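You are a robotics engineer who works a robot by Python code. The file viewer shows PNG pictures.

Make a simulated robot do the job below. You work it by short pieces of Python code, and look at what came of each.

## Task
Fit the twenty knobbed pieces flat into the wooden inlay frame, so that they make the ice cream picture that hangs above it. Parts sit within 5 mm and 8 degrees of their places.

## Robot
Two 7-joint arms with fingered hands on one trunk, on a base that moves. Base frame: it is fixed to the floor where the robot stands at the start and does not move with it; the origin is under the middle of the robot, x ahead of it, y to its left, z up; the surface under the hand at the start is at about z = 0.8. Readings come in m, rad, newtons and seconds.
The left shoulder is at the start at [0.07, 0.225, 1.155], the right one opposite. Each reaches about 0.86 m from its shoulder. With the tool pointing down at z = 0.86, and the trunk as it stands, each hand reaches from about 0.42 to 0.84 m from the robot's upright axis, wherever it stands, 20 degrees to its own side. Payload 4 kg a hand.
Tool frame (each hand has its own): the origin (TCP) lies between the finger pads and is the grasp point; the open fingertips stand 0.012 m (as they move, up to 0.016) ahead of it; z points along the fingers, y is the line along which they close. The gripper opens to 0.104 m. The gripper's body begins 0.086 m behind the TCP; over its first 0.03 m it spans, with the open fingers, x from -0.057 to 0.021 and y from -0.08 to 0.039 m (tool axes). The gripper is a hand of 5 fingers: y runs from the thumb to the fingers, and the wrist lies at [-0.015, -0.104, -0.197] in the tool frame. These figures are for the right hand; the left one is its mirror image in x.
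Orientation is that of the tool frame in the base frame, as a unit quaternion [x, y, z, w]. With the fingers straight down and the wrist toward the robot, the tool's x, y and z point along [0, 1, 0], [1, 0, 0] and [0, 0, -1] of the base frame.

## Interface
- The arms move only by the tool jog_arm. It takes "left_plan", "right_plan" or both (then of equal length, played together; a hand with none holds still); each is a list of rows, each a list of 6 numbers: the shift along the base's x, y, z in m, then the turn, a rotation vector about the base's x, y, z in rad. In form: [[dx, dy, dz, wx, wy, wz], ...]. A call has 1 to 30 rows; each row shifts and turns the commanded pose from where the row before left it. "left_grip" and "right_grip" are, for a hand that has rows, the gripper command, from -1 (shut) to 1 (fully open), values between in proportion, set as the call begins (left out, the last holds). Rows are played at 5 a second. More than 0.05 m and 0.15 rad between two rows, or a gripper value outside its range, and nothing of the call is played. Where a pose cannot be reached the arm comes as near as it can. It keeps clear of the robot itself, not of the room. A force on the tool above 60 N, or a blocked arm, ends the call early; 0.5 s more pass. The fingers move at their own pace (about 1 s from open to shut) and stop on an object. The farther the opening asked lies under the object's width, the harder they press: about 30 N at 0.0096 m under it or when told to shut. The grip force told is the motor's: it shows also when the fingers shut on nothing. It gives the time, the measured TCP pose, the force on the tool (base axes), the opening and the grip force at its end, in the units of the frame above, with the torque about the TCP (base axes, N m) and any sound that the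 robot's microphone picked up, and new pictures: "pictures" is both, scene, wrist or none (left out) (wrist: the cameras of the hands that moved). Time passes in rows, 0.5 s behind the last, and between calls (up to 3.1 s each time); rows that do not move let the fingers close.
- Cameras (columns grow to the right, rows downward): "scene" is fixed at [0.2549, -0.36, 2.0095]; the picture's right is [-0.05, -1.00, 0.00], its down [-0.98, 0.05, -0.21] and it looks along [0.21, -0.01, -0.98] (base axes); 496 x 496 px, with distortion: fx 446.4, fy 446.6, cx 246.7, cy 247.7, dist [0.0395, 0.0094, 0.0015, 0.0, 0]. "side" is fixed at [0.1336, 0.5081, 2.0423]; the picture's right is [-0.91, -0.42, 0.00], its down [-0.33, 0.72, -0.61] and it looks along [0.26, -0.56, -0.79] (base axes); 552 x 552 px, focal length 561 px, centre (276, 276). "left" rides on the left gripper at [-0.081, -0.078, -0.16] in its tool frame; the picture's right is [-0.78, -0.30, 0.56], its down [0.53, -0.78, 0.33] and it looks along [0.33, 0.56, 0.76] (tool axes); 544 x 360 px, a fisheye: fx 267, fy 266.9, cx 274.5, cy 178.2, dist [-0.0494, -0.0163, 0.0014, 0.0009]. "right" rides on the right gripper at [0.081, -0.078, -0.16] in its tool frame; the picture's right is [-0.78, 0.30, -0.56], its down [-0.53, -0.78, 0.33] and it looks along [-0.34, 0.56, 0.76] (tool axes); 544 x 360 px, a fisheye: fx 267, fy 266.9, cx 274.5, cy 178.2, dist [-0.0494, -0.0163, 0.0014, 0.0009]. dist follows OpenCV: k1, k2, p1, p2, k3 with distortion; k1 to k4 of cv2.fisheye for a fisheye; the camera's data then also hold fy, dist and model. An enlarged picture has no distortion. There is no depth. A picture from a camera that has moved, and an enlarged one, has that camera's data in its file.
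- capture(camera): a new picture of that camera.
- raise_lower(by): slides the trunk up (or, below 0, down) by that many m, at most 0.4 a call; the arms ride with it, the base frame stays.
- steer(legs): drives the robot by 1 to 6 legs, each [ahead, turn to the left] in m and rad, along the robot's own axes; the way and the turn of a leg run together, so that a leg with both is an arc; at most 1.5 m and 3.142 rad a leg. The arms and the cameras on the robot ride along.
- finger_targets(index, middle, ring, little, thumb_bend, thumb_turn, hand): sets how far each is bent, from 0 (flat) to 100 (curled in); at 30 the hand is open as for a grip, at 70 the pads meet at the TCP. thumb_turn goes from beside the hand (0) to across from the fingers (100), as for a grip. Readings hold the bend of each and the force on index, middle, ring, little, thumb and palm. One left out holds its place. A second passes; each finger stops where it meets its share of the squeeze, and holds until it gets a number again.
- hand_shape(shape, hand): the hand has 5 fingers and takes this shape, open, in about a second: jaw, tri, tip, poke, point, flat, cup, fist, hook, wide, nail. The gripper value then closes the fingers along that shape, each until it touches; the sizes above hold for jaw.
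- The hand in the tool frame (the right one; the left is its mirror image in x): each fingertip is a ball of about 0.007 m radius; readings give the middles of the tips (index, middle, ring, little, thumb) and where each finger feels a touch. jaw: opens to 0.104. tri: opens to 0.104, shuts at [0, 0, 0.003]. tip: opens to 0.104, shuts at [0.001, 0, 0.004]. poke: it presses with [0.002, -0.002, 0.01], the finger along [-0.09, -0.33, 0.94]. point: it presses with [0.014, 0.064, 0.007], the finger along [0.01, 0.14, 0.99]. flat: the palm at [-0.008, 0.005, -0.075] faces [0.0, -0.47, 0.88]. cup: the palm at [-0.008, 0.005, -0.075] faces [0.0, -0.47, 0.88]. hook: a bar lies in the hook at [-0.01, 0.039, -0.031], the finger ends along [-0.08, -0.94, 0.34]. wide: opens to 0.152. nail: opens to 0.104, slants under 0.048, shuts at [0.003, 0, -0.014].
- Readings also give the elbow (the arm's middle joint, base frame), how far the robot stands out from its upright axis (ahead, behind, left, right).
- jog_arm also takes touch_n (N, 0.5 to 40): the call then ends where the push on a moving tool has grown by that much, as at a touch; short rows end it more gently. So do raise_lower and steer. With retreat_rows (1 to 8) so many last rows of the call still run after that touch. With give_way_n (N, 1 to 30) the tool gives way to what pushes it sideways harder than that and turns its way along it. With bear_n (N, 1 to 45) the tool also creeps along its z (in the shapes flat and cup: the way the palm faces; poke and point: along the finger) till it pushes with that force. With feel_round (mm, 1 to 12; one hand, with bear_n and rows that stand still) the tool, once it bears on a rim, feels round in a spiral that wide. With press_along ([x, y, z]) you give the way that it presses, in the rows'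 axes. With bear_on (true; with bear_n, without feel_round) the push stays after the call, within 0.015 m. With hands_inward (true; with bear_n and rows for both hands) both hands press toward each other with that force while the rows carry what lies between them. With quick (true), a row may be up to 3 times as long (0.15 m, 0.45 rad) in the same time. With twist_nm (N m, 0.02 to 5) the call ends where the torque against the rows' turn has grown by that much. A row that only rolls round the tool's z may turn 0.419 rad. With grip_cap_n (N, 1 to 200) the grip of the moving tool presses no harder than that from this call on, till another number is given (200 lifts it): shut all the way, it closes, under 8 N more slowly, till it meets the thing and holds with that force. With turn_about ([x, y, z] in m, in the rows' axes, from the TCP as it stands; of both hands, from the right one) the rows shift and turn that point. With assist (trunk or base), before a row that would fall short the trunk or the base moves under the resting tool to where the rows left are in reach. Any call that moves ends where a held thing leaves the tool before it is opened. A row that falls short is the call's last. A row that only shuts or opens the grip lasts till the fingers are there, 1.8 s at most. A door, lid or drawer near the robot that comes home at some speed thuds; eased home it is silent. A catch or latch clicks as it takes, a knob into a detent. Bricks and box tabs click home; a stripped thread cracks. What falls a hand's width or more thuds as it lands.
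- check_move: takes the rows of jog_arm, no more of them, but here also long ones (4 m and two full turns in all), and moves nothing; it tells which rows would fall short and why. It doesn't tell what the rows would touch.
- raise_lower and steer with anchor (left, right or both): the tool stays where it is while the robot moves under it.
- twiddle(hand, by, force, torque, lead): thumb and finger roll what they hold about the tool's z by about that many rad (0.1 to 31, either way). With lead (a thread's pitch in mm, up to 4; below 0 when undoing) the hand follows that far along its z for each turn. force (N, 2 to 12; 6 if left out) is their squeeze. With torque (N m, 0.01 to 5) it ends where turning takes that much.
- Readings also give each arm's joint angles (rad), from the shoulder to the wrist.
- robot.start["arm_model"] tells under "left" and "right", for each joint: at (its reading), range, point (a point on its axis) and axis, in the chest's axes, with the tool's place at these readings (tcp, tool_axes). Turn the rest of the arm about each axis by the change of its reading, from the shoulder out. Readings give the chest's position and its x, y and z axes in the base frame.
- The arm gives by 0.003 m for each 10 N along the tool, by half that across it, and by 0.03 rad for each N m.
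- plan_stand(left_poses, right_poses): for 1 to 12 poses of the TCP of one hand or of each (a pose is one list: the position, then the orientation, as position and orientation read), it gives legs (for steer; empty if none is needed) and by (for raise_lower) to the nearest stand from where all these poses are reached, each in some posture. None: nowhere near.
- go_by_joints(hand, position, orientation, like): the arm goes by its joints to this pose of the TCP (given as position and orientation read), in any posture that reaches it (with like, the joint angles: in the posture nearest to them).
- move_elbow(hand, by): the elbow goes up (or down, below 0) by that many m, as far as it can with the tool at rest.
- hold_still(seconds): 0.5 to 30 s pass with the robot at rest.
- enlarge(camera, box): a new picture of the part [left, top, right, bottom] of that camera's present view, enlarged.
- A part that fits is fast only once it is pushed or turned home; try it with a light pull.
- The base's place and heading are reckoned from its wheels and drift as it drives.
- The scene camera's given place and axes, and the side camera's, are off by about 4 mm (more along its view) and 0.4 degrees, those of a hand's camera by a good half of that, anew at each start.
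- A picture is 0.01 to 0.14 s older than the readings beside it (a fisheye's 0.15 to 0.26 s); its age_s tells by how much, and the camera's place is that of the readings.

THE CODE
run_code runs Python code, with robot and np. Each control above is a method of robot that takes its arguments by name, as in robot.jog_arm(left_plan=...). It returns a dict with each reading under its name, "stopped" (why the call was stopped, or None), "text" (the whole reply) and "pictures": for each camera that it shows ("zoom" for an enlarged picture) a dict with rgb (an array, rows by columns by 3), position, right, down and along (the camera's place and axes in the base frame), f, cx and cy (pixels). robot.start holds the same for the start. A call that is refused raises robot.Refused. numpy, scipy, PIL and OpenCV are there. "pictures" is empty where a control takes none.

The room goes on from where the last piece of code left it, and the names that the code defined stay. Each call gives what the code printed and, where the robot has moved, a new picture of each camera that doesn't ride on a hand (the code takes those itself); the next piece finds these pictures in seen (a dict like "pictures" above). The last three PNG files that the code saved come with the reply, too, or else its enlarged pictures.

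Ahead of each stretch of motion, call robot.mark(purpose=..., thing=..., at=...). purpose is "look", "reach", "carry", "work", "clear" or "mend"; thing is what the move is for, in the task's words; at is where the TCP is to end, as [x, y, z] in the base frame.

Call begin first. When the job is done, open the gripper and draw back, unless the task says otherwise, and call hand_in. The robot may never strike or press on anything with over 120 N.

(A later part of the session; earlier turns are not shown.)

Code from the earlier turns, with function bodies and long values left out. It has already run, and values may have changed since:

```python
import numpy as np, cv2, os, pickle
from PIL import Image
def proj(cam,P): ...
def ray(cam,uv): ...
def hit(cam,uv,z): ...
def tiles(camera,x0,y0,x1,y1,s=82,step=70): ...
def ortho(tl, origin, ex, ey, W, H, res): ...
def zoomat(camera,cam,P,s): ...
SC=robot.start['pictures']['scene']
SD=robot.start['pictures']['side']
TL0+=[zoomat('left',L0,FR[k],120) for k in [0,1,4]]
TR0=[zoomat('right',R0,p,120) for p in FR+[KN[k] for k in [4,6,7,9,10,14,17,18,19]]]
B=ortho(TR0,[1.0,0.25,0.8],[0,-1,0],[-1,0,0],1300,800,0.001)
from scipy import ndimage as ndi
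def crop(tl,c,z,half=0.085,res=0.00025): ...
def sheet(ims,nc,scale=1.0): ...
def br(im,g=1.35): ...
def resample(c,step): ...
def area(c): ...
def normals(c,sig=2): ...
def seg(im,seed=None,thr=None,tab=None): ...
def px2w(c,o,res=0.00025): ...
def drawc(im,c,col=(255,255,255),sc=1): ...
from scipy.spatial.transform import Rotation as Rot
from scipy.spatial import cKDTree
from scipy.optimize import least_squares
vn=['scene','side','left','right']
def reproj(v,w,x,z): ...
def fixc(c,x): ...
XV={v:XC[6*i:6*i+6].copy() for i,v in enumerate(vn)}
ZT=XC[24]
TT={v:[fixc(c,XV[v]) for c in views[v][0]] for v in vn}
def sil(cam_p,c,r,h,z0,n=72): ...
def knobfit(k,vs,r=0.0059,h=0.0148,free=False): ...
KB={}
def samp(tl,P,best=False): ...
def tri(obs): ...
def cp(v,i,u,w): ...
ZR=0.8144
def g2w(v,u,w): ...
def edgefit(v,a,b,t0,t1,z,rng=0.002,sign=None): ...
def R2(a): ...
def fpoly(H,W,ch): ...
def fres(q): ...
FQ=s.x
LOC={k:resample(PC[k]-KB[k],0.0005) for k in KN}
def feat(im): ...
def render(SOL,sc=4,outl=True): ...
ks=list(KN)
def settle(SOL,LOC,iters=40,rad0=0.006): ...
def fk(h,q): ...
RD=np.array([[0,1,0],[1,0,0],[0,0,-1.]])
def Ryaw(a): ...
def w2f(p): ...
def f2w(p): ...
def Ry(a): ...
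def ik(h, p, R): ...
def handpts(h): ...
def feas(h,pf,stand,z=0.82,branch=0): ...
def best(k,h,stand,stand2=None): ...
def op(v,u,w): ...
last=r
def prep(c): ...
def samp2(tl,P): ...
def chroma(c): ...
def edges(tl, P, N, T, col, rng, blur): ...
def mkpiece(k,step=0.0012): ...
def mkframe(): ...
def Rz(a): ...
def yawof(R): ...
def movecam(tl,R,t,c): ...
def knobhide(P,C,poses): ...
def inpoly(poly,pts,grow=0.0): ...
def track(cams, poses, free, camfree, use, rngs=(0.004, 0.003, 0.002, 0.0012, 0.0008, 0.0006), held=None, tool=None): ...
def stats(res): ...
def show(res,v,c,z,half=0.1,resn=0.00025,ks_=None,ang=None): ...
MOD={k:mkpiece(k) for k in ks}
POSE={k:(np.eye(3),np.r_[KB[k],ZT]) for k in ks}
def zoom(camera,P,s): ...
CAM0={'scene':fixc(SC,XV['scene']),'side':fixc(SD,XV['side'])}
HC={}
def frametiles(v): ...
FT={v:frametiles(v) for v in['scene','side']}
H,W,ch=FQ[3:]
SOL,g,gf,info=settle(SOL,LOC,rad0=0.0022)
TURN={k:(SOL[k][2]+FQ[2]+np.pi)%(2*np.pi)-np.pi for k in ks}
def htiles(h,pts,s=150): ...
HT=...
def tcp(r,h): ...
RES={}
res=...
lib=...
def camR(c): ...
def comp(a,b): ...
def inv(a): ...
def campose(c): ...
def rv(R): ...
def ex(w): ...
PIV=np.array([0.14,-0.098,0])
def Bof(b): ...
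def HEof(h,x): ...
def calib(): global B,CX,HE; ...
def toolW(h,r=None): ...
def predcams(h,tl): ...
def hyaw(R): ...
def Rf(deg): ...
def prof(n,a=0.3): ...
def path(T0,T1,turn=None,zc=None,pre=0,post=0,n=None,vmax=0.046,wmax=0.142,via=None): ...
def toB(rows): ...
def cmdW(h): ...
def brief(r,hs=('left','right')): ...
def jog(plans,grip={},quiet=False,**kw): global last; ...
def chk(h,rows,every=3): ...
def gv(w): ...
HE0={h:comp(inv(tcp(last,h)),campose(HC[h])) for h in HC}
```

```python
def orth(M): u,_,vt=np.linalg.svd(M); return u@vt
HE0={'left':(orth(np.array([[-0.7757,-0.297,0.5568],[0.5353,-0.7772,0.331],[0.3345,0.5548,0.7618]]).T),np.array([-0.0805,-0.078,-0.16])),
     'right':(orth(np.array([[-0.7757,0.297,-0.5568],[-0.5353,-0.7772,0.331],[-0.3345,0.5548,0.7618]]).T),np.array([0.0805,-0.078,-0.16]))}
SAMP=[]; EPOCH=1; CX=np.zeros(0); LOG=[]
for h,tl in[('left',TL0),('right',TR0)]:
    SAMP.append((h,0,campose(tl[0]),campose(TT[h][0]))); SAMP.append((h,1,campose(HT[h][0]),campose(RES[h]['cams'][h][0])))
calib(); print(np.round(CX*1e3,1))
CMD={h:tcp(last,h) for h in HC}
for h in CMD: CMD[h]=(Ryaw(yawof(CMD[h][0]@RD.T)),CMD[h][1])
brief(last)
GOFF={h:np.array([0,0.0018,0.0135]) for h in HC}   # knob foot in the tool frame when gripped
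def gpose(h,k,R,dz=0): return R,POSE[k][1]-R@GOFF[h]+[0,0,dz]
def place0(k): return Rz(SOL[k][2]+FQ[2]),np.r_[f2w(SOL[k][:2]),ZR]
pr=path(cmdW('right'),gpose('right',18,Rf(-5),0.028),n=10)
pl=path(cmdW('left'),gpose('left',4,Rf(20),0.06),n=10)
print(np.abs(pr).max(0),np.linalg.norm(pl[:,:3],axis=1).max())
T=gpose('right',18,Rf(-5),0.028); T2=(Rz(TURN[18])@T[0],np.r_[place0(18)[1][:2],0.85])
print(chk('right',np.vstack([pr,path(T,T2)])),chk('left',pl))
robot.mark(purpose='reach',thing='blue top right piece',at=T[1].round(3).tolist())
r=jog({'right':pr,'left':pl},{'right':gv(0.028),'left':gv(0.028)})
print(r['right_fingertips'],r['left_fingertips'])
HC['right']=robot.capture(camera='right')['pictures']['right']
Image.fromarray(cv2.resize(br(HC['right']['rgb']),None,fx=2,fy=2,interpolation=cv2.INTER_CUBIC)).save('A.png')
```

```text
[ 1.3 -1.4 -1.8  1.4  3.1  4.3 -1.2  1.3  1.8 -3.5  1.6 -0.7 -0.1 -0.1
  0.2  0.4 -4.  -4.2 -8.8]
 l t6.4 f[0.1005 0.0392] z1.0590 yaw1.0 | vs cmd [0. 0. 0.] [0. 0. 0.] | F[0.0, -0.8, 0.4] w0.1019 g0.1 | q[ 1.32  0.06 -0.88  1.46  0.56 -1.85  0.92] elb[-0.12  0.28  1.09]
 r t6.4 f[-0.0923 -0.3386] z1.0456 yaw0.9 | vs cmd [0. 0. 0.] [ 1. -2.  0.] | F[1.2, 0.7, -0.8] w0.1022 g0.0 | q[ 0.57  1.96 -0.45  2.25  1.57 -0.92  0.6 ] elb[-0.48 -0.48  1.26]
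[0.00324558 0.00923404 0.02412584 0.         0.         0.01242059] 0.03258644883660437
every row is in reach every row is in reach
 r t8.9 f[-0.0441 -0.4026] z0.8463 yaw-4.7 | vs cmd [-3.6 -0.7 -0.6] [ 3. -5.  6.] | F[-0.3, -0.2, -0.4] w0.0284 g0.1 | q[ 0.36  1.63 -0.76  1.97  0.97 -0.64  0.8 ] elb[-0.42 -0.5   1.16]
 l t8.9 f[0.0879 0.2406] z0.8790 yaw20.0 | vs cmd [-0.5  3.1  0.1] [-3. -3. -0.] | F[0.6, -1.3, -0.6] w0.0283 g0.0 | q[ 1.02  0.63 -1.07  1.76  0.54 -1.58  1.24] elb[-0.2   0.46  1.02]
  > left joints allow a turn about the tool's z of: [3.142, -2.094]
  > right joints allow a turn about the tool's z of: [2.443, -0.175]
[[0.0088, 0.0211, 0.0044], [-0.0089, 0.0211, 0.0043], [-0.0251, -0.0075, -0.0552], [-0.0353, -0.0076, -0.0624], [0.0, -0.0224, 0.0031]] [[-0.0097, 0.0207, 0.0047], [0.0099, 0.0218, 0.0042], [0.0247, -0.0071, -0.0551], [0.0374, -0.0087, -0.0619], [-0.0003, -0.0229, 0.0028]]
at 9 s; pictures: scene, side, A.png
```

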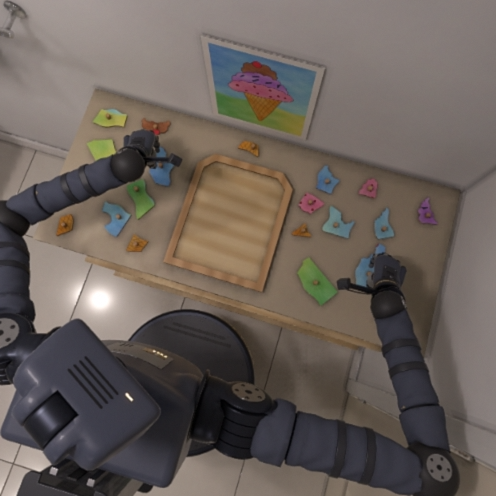

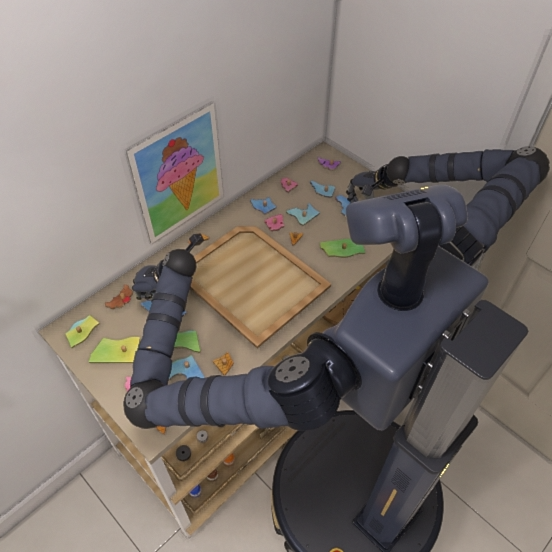

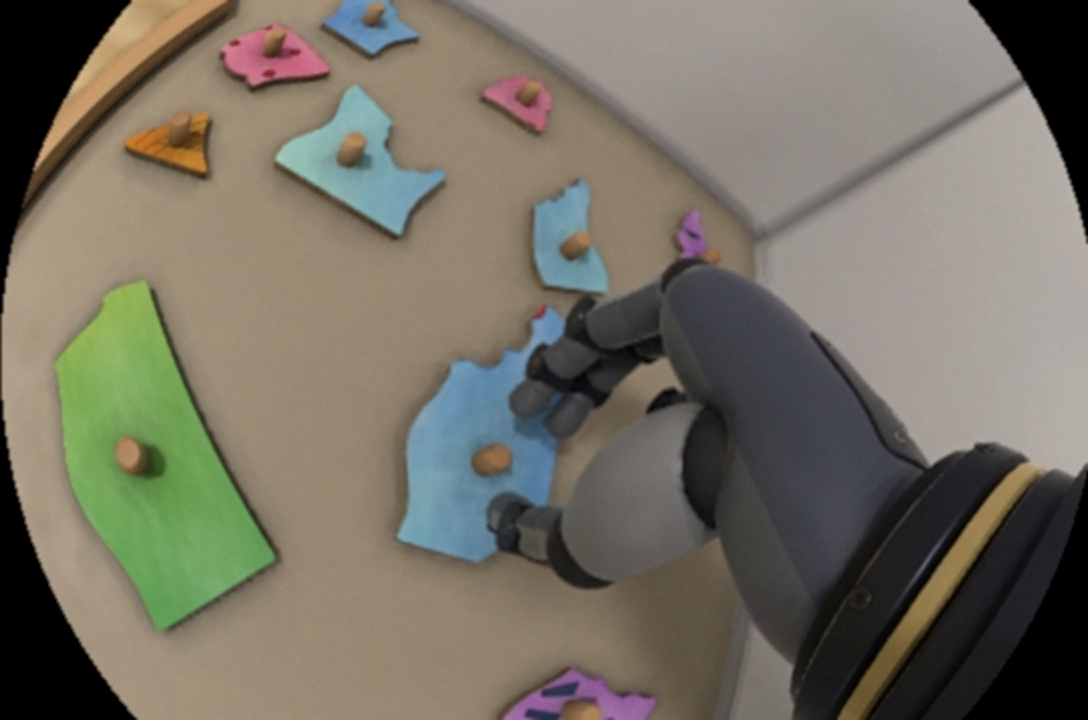

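```python
r=robot.capture(camera='right'); print(r.keys(), r['text'])
lib=r'''
def hlook(h,big=True,pts=()):
    HC[h]=robot.capture(camera=h)['pictures'][h]; c=HC[h]; T=comp(campose(c),inv(HE0[h]))
    tl=[zoom(h,T[1]+T[0]@[0,0,0.015],170)]
    if big:
        x0=30 if h=='right' else 304
        for box in([x0,0,x0+210,210],[x0,150,x0+210,360],[170,0,370,200]): tl.append(robot.enlarge(camera=h,box=box)['pictures']['zoom'])
    tl+=[zoom(h,inv(B)[0]@p+inv(B)[1],120) for p in pts]
    return tl
def vis(tl,k):
    c=tl[0]; P=MOD[k]['p'][::8]@POSE[k][0].T+POSE[k][1]; d=P-c['position']; D=np.linalg.norm(d,axis=1)
    return (((d@c['along'])>0.5*D)&(D<0.42)).sum()>4
def locate(h,tl,skip=(),rngs=(0.005,0.003,0.002,0.001,0.0007),add=True):
    t2=predcams(h,tl); use=[k for k in POSE if k not in skip and vis(t2,k)]; T=comp(campose(t2[0]),inv(HE[h]))
    res=track({h:t2},POSE,{}, {h:([.003]*3+[.01]*3,T[1])},{h:use},rngs=rngs,tool=True)
    cp_=campose(res['cams'][h][0])
    print(' loc',np.round(res['d'][h]*1e3,1),'sd',np.round(res['sd'][h]*1e3,2),stats(res))
    if add: SAMP.append((h,EPOCH,campose(tl[0]),cp_))
    return res,cp_
'''
open('lib3.py','w').write(lib); exec(lib)
tl=hlook('right'); res,cpw=locate('right',tl)
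T=comp(cpw,inv(HE['right'])); print('tool',w2f(T[1]),T[1][2],np.degrees(hyaw(T[0])),'knob in tool',np.round(T[0].T@(POSE[18][1]-T[1]),4))
Tr=comp(campose(tl[0]),inv(HE0['right'])); print('cam reading vs cmd',Tr[1]-CMD['right'][1],rv(Tr[0]@CMD['right'][0].T))
Image.fromarray(show(res,'right',KB[18],ZT,0.25,0.0005)).save('A.png')
z=zoom('right',Tr[1],100); z2=movecam([z],cpw[0]@camR(z).T,cpw[1]-z['position'],z['position'])[0]
im=np.ascontiguousarray(cv2.resize(br(z['rgb'],1.8),None,fx=2,fy=2,interpolation=cv2.INTER_CUBIC))
for p in np.array(last['right_fingertips'])[[0,1,4]]:
    P=T[0]@p+T[1]; uv=proj(z2,P)*2+0.5; cv2.circle(im,tuple(np.round(uv).astype(int)),int(0.007*2*z2['f']/((P-z2['position'])@z2['along'])),(255,255,0),1)
Image.fromarray(im).save('B.png')
```

```text
dict_keys(['stopped', 'text', 'taken', 'pictures']) taken
 loc [-0.1 -1.   0.1  2.6 -1.4  2. ] sd [0.05 0.06 0.11 0.5  0.59 0.27] ri/11:166(0.06) ri/12:89(0.19) ri/13:70(0.13) ri/14:105(0.13) ri/15:243(0.06) ri/16:182(0.04) ri/17:82(0.09) ri/18:203(0.05) ri/19:276(0.08) ri/20:115(0.15) ri/0:124(0.04)
tool [-0.04273656 -0.40374635] 0.8458865561572458 -4.642151512358401 knob in tool [0.0029 0.0032 0.0405]
cam reading vs cmd [-0.00255233 -0.00121748 -0.00111894] [ 0.00133294 -0.00316876  0.00429233]
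at 9 s; pictures: A.png, B.png
```

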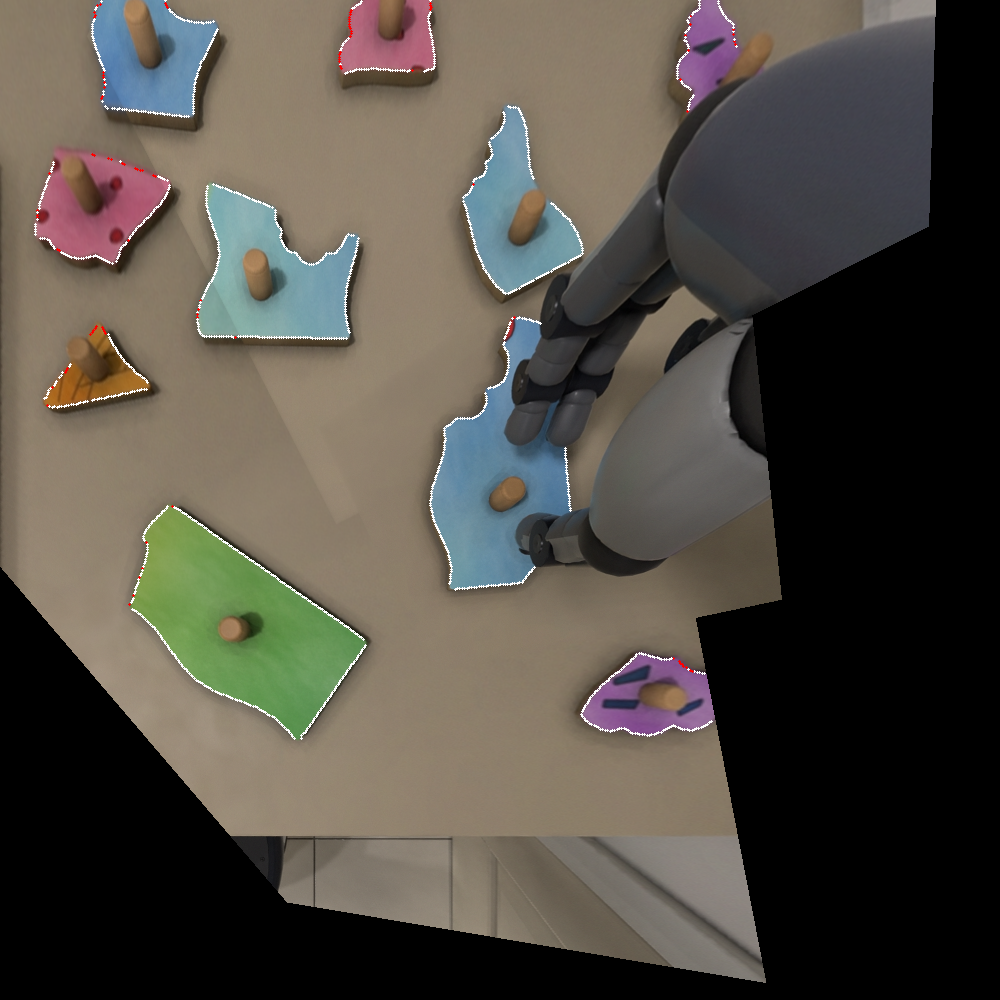

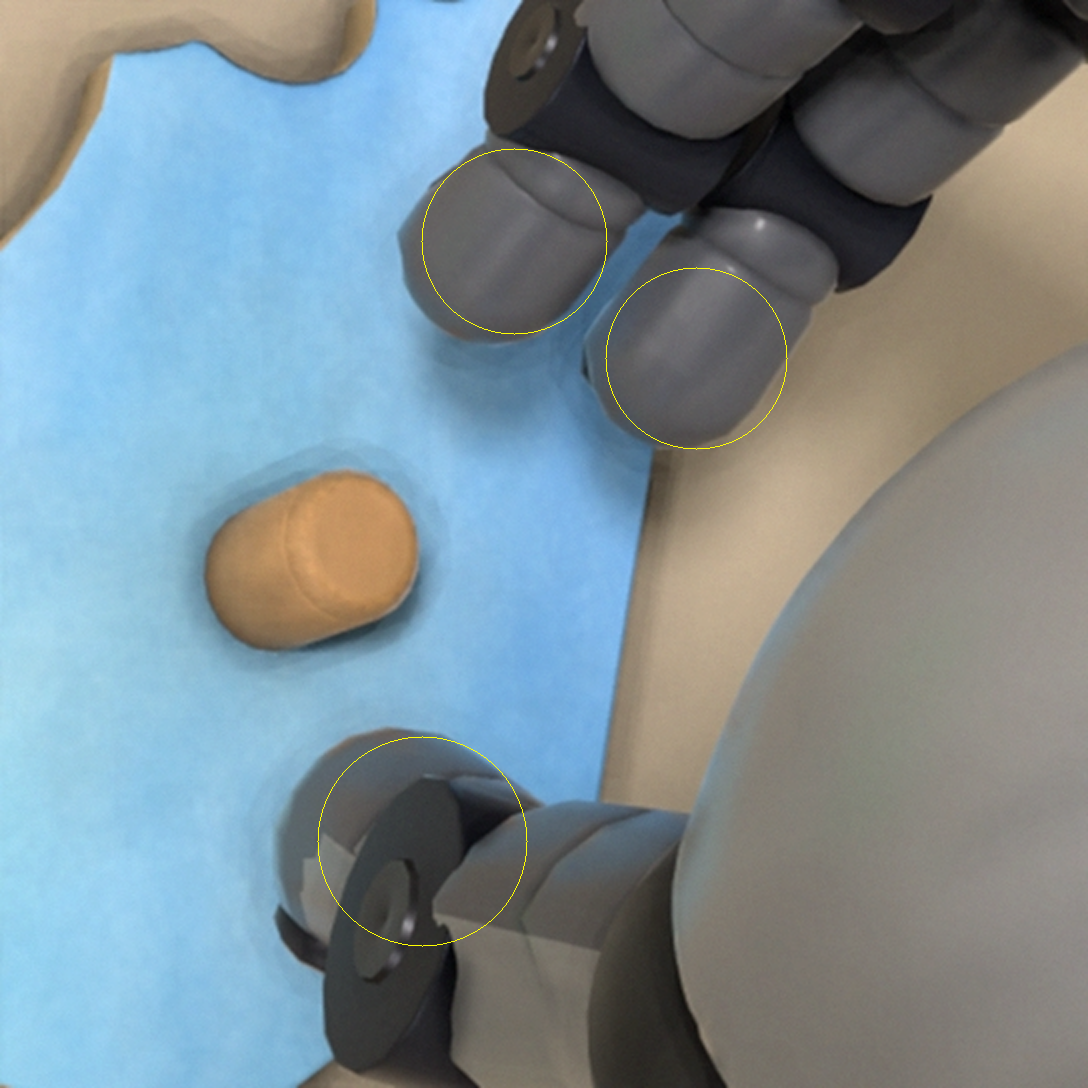

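```python
TIPOBS=[]
def addtip(h,z,p,uv):
    d=np.array([(uv[0]-z['cx'])/z['f'],(uv[1]-z['cy'])/z['f']]); TIPOBS.append((h,np.array(p),d))
ft=np.array(last['right_fingertips'])
for p,uv in [(ft[0],(497,246)),(ft[1],(682,356)),(ft[4],(398,845))]: addtip('right',z,p,(np.array(uv)-0.5)/2)
src=open('lib2.py').read().replace("        return np.hstack(out)","""        for h,p,d in TIPOBS:
            he=HEof(h,x[:6] if h=='left' else x[6:12]); q=he[0].T@(p-he[1]); out.append((q[:2]-d*q[2])/0.0006)
        return np.hstack(out)""")
open('lib2.py','w').write(src); exec(src)
calib(); print(np.round(CX*1e3,1))
T=comp(cpw,inv(HE['right'])); print('knob in tool',np.round(T[0].T@(POSE[18][1]-T[1]),4),'tilt',rv(T[0]@Ryaw(yawof(T[0]@RD.T)).T))
GOFF={h:np.array([0,0.0015,0.0145]) for h in HC}
G=gpose('right',18,Ryaw(yawof(T[0]@RD.T)))
d=np.r_[G[1]-T[1],rv(G[0]@T[0].T)]; print(d)
rows=np.array([d*[.6,.6,.3,.6,.6,.6],d*[.4,.4,.35,.4,.4,.4],d*[0,0,.25,0,0,0],d*[0,0,.1,0,0,0]])
robot.mark(purpose='reach',thing='blue top right piece',at=G[1].round(3).tolist())
r=jog({'right':rows},touch_n=5)
tl=hlook('right'); res,cpw=locate('right',tl)
T=comp(cpw,inv(HE['right'])); print('knob in tool',np.round(T[0].T@(POSE[18][1]-T[1]),4),'tilt',rv(T[0]@G[0].T))
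Tr=comp(campose(tl[0]),inv(HE0['right'])); print('cam reading vs cmd',Tr[1]-CMD['right'][1],rv(Tr[0]@CMD['right'][0].T))
z=zoom('right',Tr[1],100); Image.fromarray(br(z['rgb'],1.6)).save('A.png')
```

```text
[ 0.8 -1.  -2.3  1.4  3.1  4.3 -2.3  1.8  1.2 -3.6  2.4 -1.3 -0.6 -0.5
  1.   0.  -4.3 -3.6 -8.7]
knob in tool [0.002  0.0038 0.0399] tilt [ 3.25646732e-03 -4.13467828e-03  4.06505694e-17]
[ 3.05309901e-03  9.73892223e-04 -2.53912612e-02 -3.25646732e-03
  4.13467828e-03 -4.06505694e-17]
 r t10.3 f[-0.0411 -0.3975] z0.8200 yaw-5.1 | vs cmd [-1.8  1.5 -1. ] [ 6.  2. -3.] | F[0.9, 0.9, 0.0] w0.0284 g0.1 | q[ 0.34  1.56 -0.78  1.94  0.9  -0.66  0.83] elb[-0.41 -0.5   1.14]
  > right joints allow a turn about the tool's z of: [2.443, -0.175]
 loc [-0.9 -0.7  2.7  0.4  0.   0.3] sd [0.05 0.05 0.1  0.49 0.59 0.28] ri/11:142(0.08) ri/12:86(0.21) ri/13:77(0.13) ri/14:112(0.11) ri/15:247(0.05) ri/16:179(0.05) ri/17:91(0.06) ri/18:157(0.06) ri/19:273(0.08) ri/20:75(0.14) ri/0:108(0.04)
knob in tool [-0.0023  0.0008  0.0163] tilt [ 0.0029722   0.00459302 -0.00838644]
cam reading vs cmd [-2.62784934e-05  8.04487637e-04 -1.94822981e-03] [ 0.00586795  0.00048575 -0.00316683]
at 10 s; pictures: scene, side, A.png
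```

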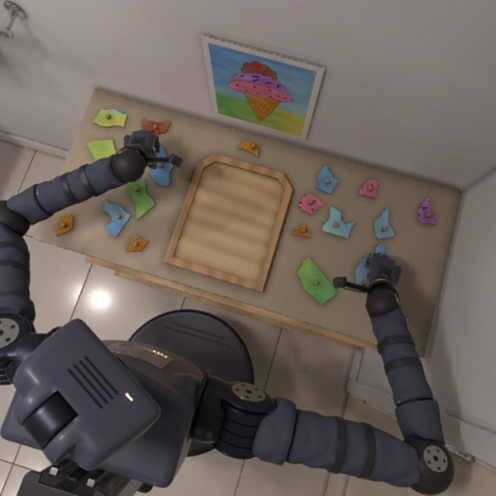

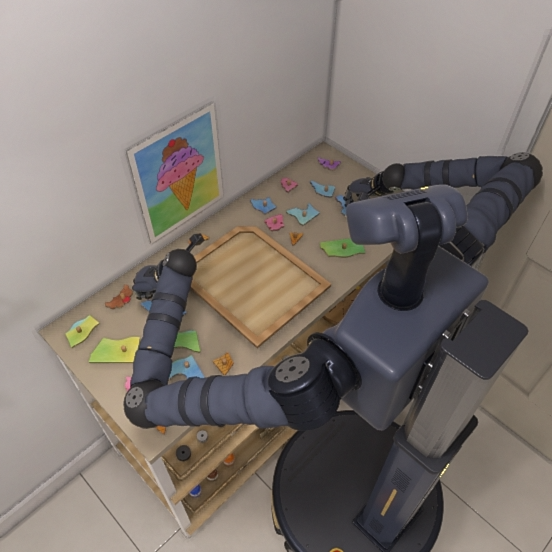

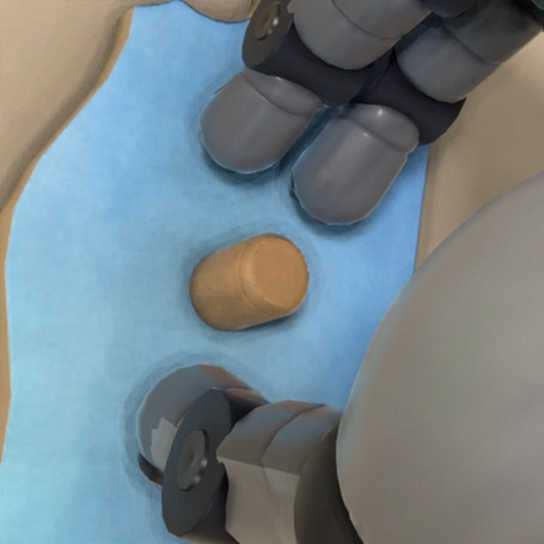

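```python
SAMP.pop()
for i in range(2):
    tl=hlook('right'); res,cpw=locate('right',tl,add=(i==0))
    T=comp(cpw,inv(HE['right'])); print('knob in tool',np.round(T[0].T@(POSE[18][1]-T[1]),4),'tilt',rv(T[0]@G[0].T))
    Tr=comp(campose(tl[0]),inv(HE0['right'])); print('cam reading vs cmd',Tr[1]-CMD['right'][1],rv(Tr[0]@CMD['right'][0].T),[t['age_s'] for t in tl])
print(LOG[-2]['chest position'],LOG[-1]['chest position'],LOG[-2]['trunk travel left (down, up)'],LOG[-1]['trunk travel left (down, up)'])
for r in LOG[-2:]:
    p,R,_,_=fk('right',r['right_joint angles']); Rc=np.array(r['chest axes']).T; print(Rc@p+r['chest position'],r['right_position'],r['right_joint angles'])
```

```text
loc [-0.9 -0.7  2.7  0.4  0.1  0.2] sd [0.05 0.05 0.1  0.49 0.59 0.28] ri/11:139(0.08) ri/12:84(0.22) ri/13:76(0.16) ri/14:111(0.11) ri/15:248(0.05) ri/16:180(0.05) ri/17:91(0.07) ri/18:157(0.06) ri/19:276(0.08) ri/20:75(0.12) ri/0:100(0.04)
knob in tool [-0.0023  0.0008  0.0163] tilt [ 0.00295872  0.00466663 -0.00842469]
cam reading vs cmd [-2.62784934e-05  8.04487637e-04 -1.94822981e-03] [ 0.00586795  0.00048575 -0.00316683] [0.226, 0.226, 0.226, 0.226]
 loc [-0.9 -0.7  2.6  0.4 -0.   0.3] sd [0.05 0.05 0.1  0.49 0.58 0.28] ri/11:145(0.09) ri/12:84(0.22) ri/13:75(0.13) ri/14:115(0.11) ri/15:248(0.05) ri/16:180(0.05) ri/17:90(0.07) ri/18:155(0.06) ri/19:272(0.08) ri/20:75(0.14) ri/0:107(0.05)
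knob in tool [-0.0023  0.0008  0.0163] tilt [ 0.00296526  0.00456276 -0.00837358]
cam reading vs cmd [-2.62784934e-05  8.04487637e-04 -1.94822981e-03] [ 0.00586795  0.00048575 -0.00316683] [0.226, 0.226, 0.226, 0.226]
[0.1396, -0.0979, 1.1544] [0.1395, -0.0979, 1.1544] [-0.65, 0.29] [-0.65, 0.29]
[ 0.42613742 -0.68119004  0.84554415] [0.4251, -0.6797, 0.8464] [0.356, 1.628, -0.764, 1.967, 0.974, -0.642, 0.799]
[ 0.43111693 -0.67805801  0.82068289] [0.4299, -0.6765, 0.8206] [0.342, 1.557, -0.775, 1.936, 0.895, -0.66, 0.831]
at 10 s; pictures: 150_zoom.png, 151_zoom.png, 152_zoom.png
```

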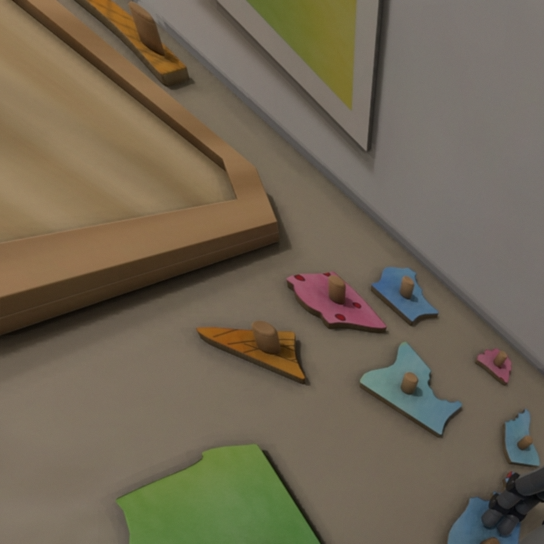

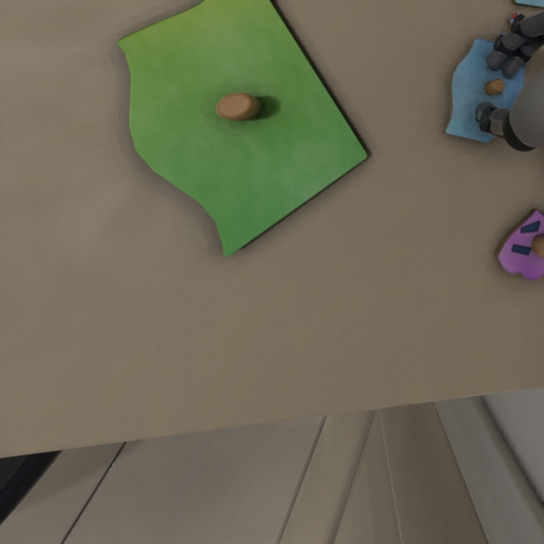

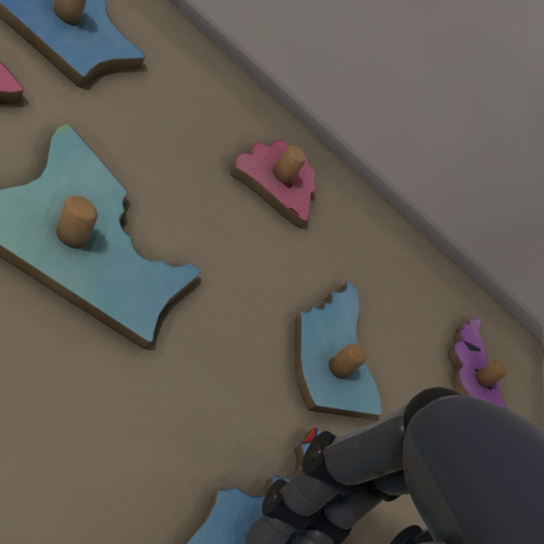

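```python
r=robot.hold_still(seconds=0.5); last=r; brief(r,['right']); print(r['right_joint angles'])
tl=hlook('right'); res,cpw=locate('right',tl,add=False)
T=comp(cpw,inv(HE['right'])); print('knob in tool',np.round(T[0].T@(POSE[18][1]-T[1]),4),'tilt',rv(T[0]@G[0].T))
Tr=comp(campose(tl[0]),inv(HE0['right'])); print('cam reading vs cmd',Tr[1]-CMD['right'][1],rv(Tr[0]@CMD['right'][0].T),[t['age_s'] for t in tl])
Image.fromarray(np.zeros((8,8,3),np.uint8)).save('A.png')
```

```text
r t10.8 f[-0.041  -0.3978] z0.8203 yaw-5.1 | vs cmd [-1.8  1.2 -0.7] [ 6.  2. -3.] | F[0.1, -0.5, 0.1] w0.0284 g0.1 | q[ 0.34  1.56 -0.78  1.94  0.9  -0.66  0.83] elb[-0.41 -0.5   1.14]
[0.342, 1.557, -0.775, 1.936, 0.895, -0.66, 0.831]
 loc [-0.7 -0.5  0.2  0.8 -0.2  0.3] sd [0.05 0.05 0.09 0.49 0.56 0.28] ri/11:141(0.09) ri/12:91(0.19) ri/13:81(0.15) ri/14:114(0.10) ri/15:246(0.05) ri/16:180(0.04) ri/17:93(0.09) ri/18:151(0.07) ri/19:274(0.08) ri/20:72(0.11) ri/0:101(0.06)
knob in tool [-0.0024  0.0006  0.0142] tilt [ 0.00258071  0.00416513 -0.00861313]
cam reading vs cmd [-2.03267418e-05  5.56480278e-04 -1.64954806e-03] [ 0.00500742  0.0002664  -0.00344021] [0.238, 0.238, 0.238, 0.238]
at 11 s; pictures: scene, side, A.png
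```

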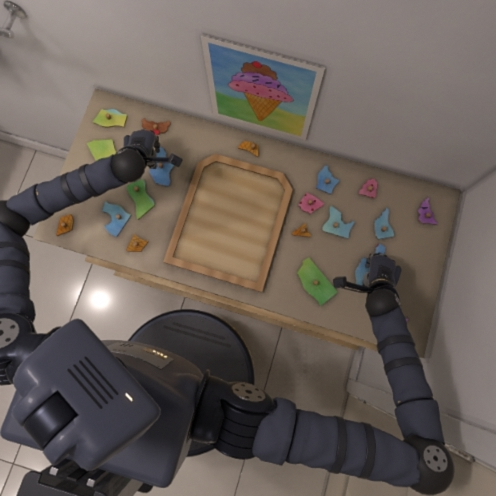

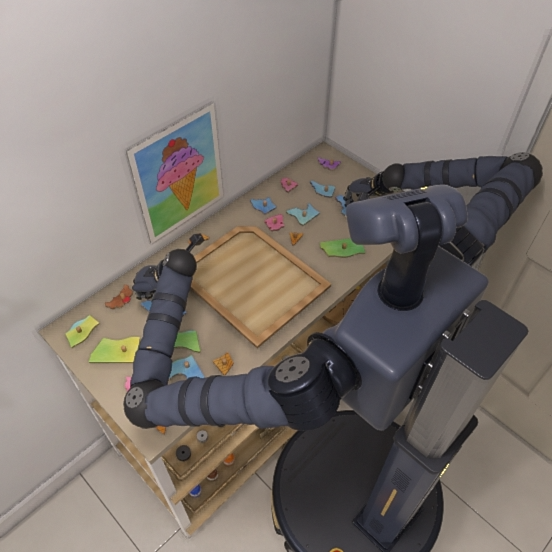

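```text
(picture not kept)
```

```python
SAMP[-1]=('right',1,campose(tl[0]),cpw)
G=gpose('right',18,T[0]); d=np.r_[G[1]-T[1],0,0,0]; d[2]=0; print(d)
T_before=T
r=jog({'right':np.array([d*0.8,d*0,d*0,d*0,d*0])},{'right':-1},grip_cap_n=10)
print(r['right_fingertips'],r['right_finger forces'],r['right_bend'])
tl=hlook('right'); res,cpw=locate('right',tl,skip=[18])
T=comp(cpw,inv(HE['right'])); print('moved',np.round((T[1]-T_before[1])*1e3,2),np.round(rv(T[0]@T_before[0].T)*1e3,1))
r2=track(res['cams'],POSE,{18:[.003,.003,.0003,.02,.02,.05]},{},{'right':[18]},rngs=(0.004,0.003,0.002,0.001,0.0007)); print(np.round(r2['d'][18]*1e3,2),np.round(r2['sd'][18]*1e3,2),stats(r2))
print('knob in tool',np.round(T[0].T@(r2['poses'][18][1]-T[1]),4))
Tr=comp(campose(tl[0]),inv(HE0['right']))
z=zoom('right',Tr[1],100); Image.fromarray(br(z['rgb'],1.6)).save('A.png'); Image.fromarray(show(r2,'right',KB[18],ZT,0.1,0.00025)).save('B.png')
```

```text
[-0.00183497 -0.00177586  0.          0.          0.          0.        ]
 r t12.3 f[-0.0403 -0.4005] z0.8202 yaw-5.1 | vs cmd [-0.7 -0.1 -0.8] [ 6.  2. -3.] | F[1.0, -0.7, -0.4] w0.0042 g10.0 | q[ 0.34  1.56 -0.78  1.93  0.9  -0.65  0.83] elb[-0.41 -0.5   1.14]
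  > right joints allow a turn about the tool's z of: [2.443, -0.175]
[[0.0083, 0.0073, 0.0039], [-0.0088, 0.0074, 0.0041], [-0.0246, -0.0074, -0.0568], [-0.0371, -0.0088, -0.0623], [-0.0002, -0.011, 0.0026]] [3.0, 3.8, 0.1, 0.0, 5.8, 0.1] [69.0, 69.0, 96.0, 97.0, 67.0, 100.0]
 loc [-1.1  0.3 -0.8  0.3 -0.6 -1.2] sd [0.05 0.05 0.1  0.5  0.58 0.28] ri/11:142(0.10) ri/12:85(0.20) ri/13:93(0.13) ri/14:102(0.10) ri/15:248(0.06) ri/16:180(0.06) ri/17:93(0.09) ri/19:271(0.07) ri/20:77(0.09) ri/0:105(0.06)
moved [-1.16 -1.73  0.6 ] [-0.7 -0.6 -0. ]
[-2.    1.55  0.01 -2.    0.61 -6.75] [0.08 0.15 0.24 7.85 4.8  2.18] ri/18:198(0.03)
knob in tool [ 0.0002 -0.0016  0.0148]
at 12 s; pictures: scene, side, A.png, B.png
```

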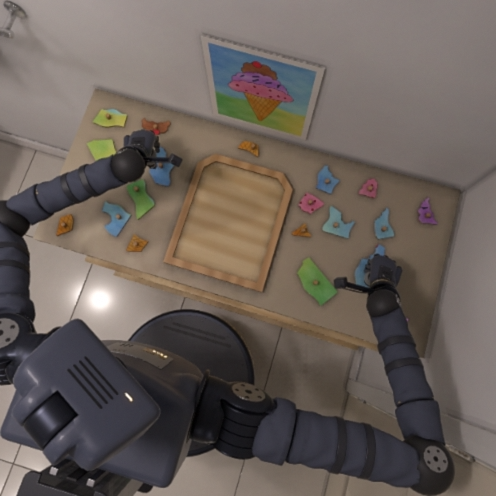

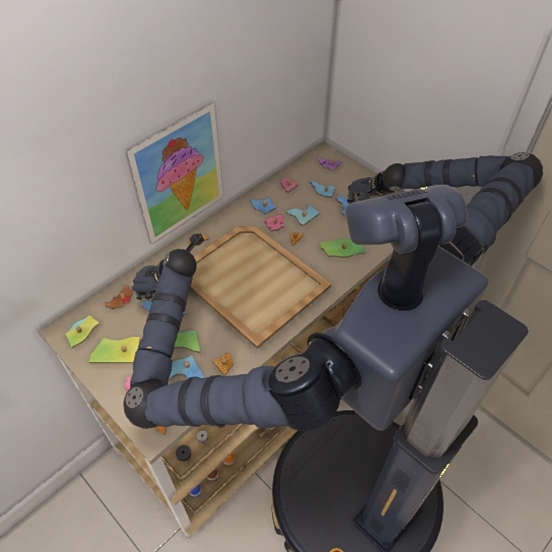

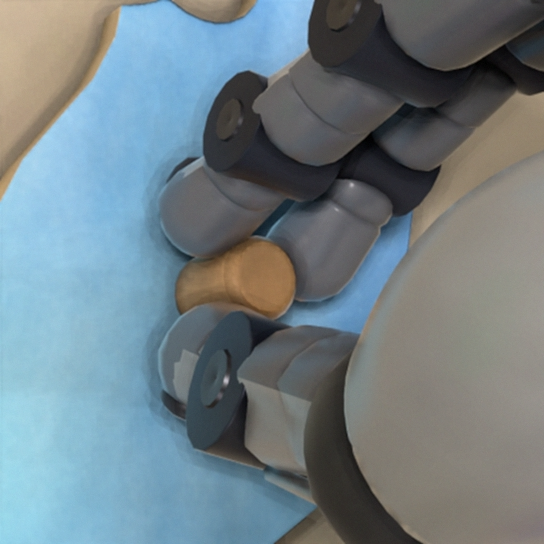

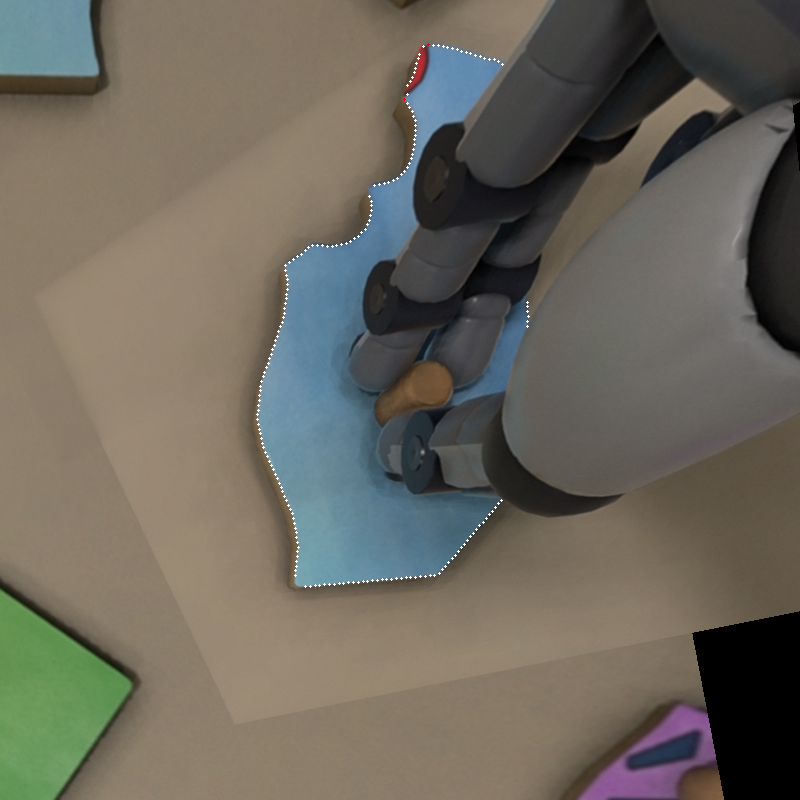

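```python
calib()
POSE[18]=r2['poses'][18]; INH=comp(inv(T),(Rz(yawof(POSE[18][0])),POSE[18][1])); GOFF['right']=np.array([0.0,-0.001,0.0145])
def target(k,off=(0,0),dz=0,dth=0): return Rz(SOL[k][2]+FQ[2]+dth),np.r_[f2w(SOL[k][:2]+off),ZR+dz]
ZERO=np.zeros((1,6))
TG=comp(target(18,(-0.002,0.002),0.011),inv(INH))
rows=path(T,TG,turn=TURN[18],zc=0.875,pre=1,post=1); print(len(rows),chk('right',rows))
robot.mark(purpose='carry',thing='blue top right piece',at=TG[1].round(3).tolist())
r=jog({'right':np.vstack([rows,ZERO,ZERO])}); print(r['right_finger forces'])
lib=r'''
def hlookF(h):
    return hlook(h)
def heldfit(h,k,INH,fixed=('scene',),sig=(.001,.001,.0006,.03,.03,.03),rngs=(0.003,0.002,0.001,0.0007),extra={}):
    tl=hlook(h); t2=predcams(h,tl); T=comp(campose(t2[0]),inv(HE[h])); poses=dict(POSE); poses[k]=comp(T,INH)
    use=[j for j in POSE if j!=k and vis(t2,j)]
    res=track({h:t2},poses,{},{h:([.003]*3+[.01]*3,T[1])},{h:use},rngs=(0.005,0.003,0.002,0.001,0.0007),held=k,tool=True)
    cp_=campose(res['cams'][h][0]); T=comp(cp_,inv(HE[h])); SAMP.append((h,EPOCH,campose(tl[0]),cp_)); poses[k]=comp(T,INH)
    print(' loc',np.round(res['d'][h]*1e3,1),'sd',np.round(res['sd'][h]*1e3,2),stats(res))
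    cams=dict(res['cams']); u={h:[k]}; c=poses[k][1]+poses[k][0][:,:2]@LOC[k].mean(0)
    for v in fixed: cams[v]=[zoom(v,c,82 if v=='scene' else 92)]; u[v]=[k]
    r2=track(cams,poses,{k:sig},{},u,rngs=rngs,held=k,tool=True); r2['M']=r2['M']+res['M']
    print(' held',np.round(r2['d'][k]*1e3,2),'sd',np.round(r2['sd'][k]*1e3,2),stats(dict(M=[m for m in r2['M'] if m[1]==k])))
    return T,r2['poses'][k],r2
def off_f(k,P):
    th=(yawof(P[0])-FQ[2]-SOL[k][2]+np.pi)%(2*np.pi)-np.pi
    return np.r_[w2f(P[1])-SOL[k][:2],th]
def rep(k,P):
    o=off_f(k,P); n=Rz(-FQ[2])@P[0][:,2]
    return 'piece %d off X%.2f Y%.2f th%.1fmrad z%.2f tilt(%.0f,%.0f)'%(k,o[0]*1e3,o[1]*1e3,o[2]*1e3,(P[1][2]-ZR)*1e3,n[0]*1e3,n[1]*1e3)
def showall(r2,P,half=0.1,name='A.png'):
    Image.fromarray(np.hstack([show(r2,v,P[1],P[1][2],half,half/300) for v in r2['cams']])).save(name)
'''
open('lib4.py','w').write(lib); exec(lib)
T,P,r2=heldfit('right',18,INH,fixed=('scene','side')); print(rep(18,P)); print('tool err',np.round((T[1]-TG[1])*1e3,2),np.round(rv(T[0]@TG[0].T)*1e3,1))
showall(r2,P,0.12)
```

```text
15 every row is in reach
 r t15.8 f[ 0.1149 -0.0719] z0.8395 yaw80.0 | vs cmd [ 1.7  1.4 -1.5] [-1.  0. -3.] | F[-1.3, -0.3, -0.3] w0.0042 g9.6 | q[ 1.01  0.46 -0.86  1.15  1.45 -1.32 -0.96] elb[-0.17 -0.3   1.  ]
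  > right joints allow a turn about the tool's z of: [3.491, -0.873]
[4.9, 6.7, 0.0, 0.1, 8.3, 0.0]
 loc [-0.5  1.7  0.4 -0.5  2.   0.1] sd [0.06 0.07 0.1  0.42 0.54 0.24] ri/4:231(0.06) ri/6:145(0.05) ri/10:17(0.04) ri/11:126(0.09) ri/14:114(0.12) ri/17:102(0.09) ri/0:483(0.09)
 held [  0.28   1.44   0.13 -35.54  43.49 -37.61] sd [0.1  0.09 0.16 4.26 3.88 2.44] ri/18:99(0.27) sc/18:165(0.06) si/18:221(0.06)
piece 18 off X-1.04 Y6.94 th-37.4mrad z10.92 tilt(25,45)
tool err [ 2.25  2.86 -0.21] [ 0.8 -5.2  0.2]
at 16 s; pictures: scene, side, A.png
```

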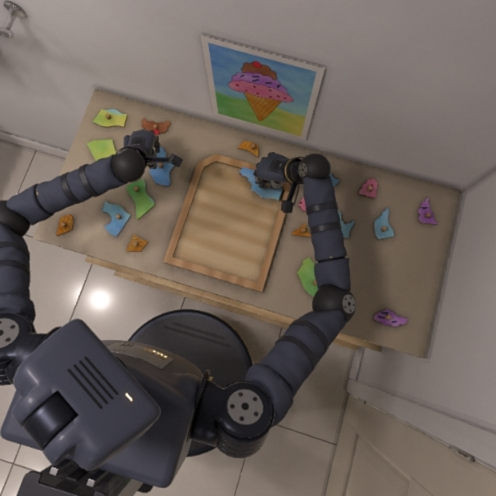

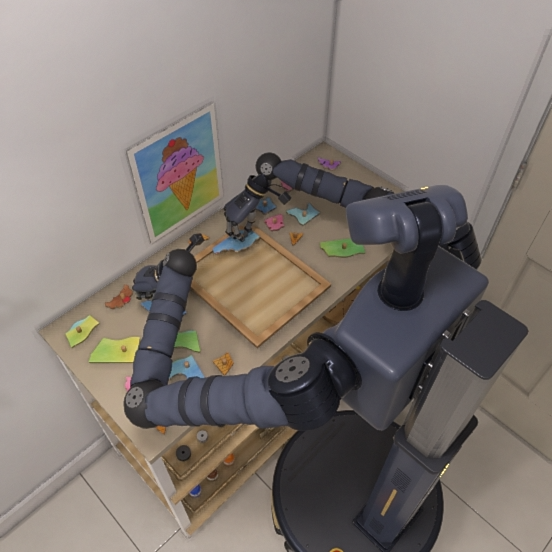

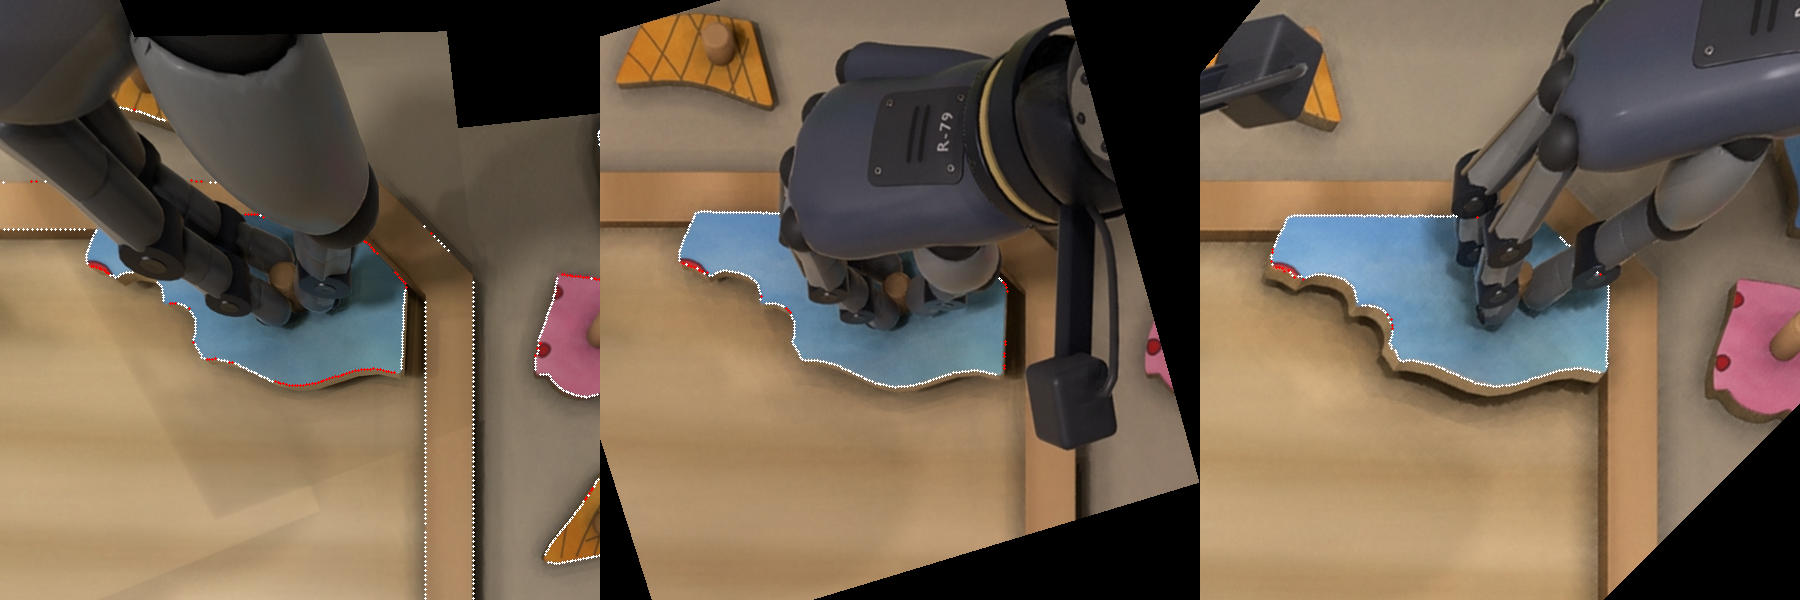

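```python
poses=dict(POSE); poses[18]=P
for vs in [['right'],['scene'],['side'],['scene','side'],['right','scene']]:
    q=track({v:r2['cams'][v] for v in vs},poses,{18:(.002,.002,.002,.05,.05,.05)},{},{v:[18] for v in vs},rngs=(0.002,0.001,0.0007),held=18)
    print(vs,rep(18,q['poses'][18]),np.round(q['sd'][18]*1e3,2),stats(q))
q=track(r2['cams'],poses,{18:(.002,.002,.002,.05,.05,.05)},{'right':([.003]*3+[.01]*3,T[1])},{'right':[18,0,4,6,11,14,17],'scene':[18],'side':[18]},rngs=(0.002,0.001,0.0007),held=18)
print(rep(18,q['poses'][18]),np.round(q['d']['right']*1e3,2),stats(q))
q0=track({v:r2['cams'][v] for v in['scene','side']},poses,{0:(.002,.002,1e-6,1e-6,1e-6,.01)},{},{v:[0] for v in['scene','side']},rngs=(0.002,0.001,0.0007),held=18); print(np.round(q0['d'][0]*1e3,2),stats(q0))
Image.fromarray(show(q,'right',P[1],P[1][2],0.1,0.0002)).save('A.png')
```

```text
['right'] piece 18 off X-0.70 Y7.00 th-36.6mrad z11.48 tilt(19,53) [0.26 0.1  0.64 9.34 8.42 2.72] ri/18:171(0.04)
['scene'] piece 18 off X-1.18 Y6.49 th-33.2mrad z11.14 tilt(26,32) [ 0.66  0.18  1.8  14.65 11.78  4.22] sc/18:192(0.09)
['side'] piece 18 off X-1.08 Y7.02 th-38.5mrad z11.00 tilt(25,48) [0.62 1.06 1.37 7.35 5.86 6.99] si/18:220(0.05)
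['scene', 'side'] piece 18 off X-1.04 Y6.87 th-37.9mrad z10.86 tilt(25,46) [0.11 0.14 0.21 4.91 4.14 2.87] sc/18:171(0.06) si/18:219(0.07)
['right', 'scene'] piece 18 off X-0.88 Y6.90 th-36.6mrad z11.68 tilt(28,55) [0.17 0.08 0.43 6.84 6.55 2.39] ri/18:164(0.06) sc/18:110(0.22)
piece 18 off X-1.03 Y6.98 th-39.1mrad z10.94 tilt(25,48) [-0.06 -0.03 -0.16  0.53 -0.19 -0.11] ri/18:121(0.21) ri/0:486(0.09) ri/4:233(0.07) ri/6:148(0.04) ri/11:103(0.23) ri/14:105(0.12) ri/17:91(0.13) sc/18:167(0.07) si/18:219(0.06)
[-0.11  0.06 -0.    0.    0.   -1.08] sc/0:105(0.16) si/0:179(0.09)
at 16 s; pictures: A.png
```

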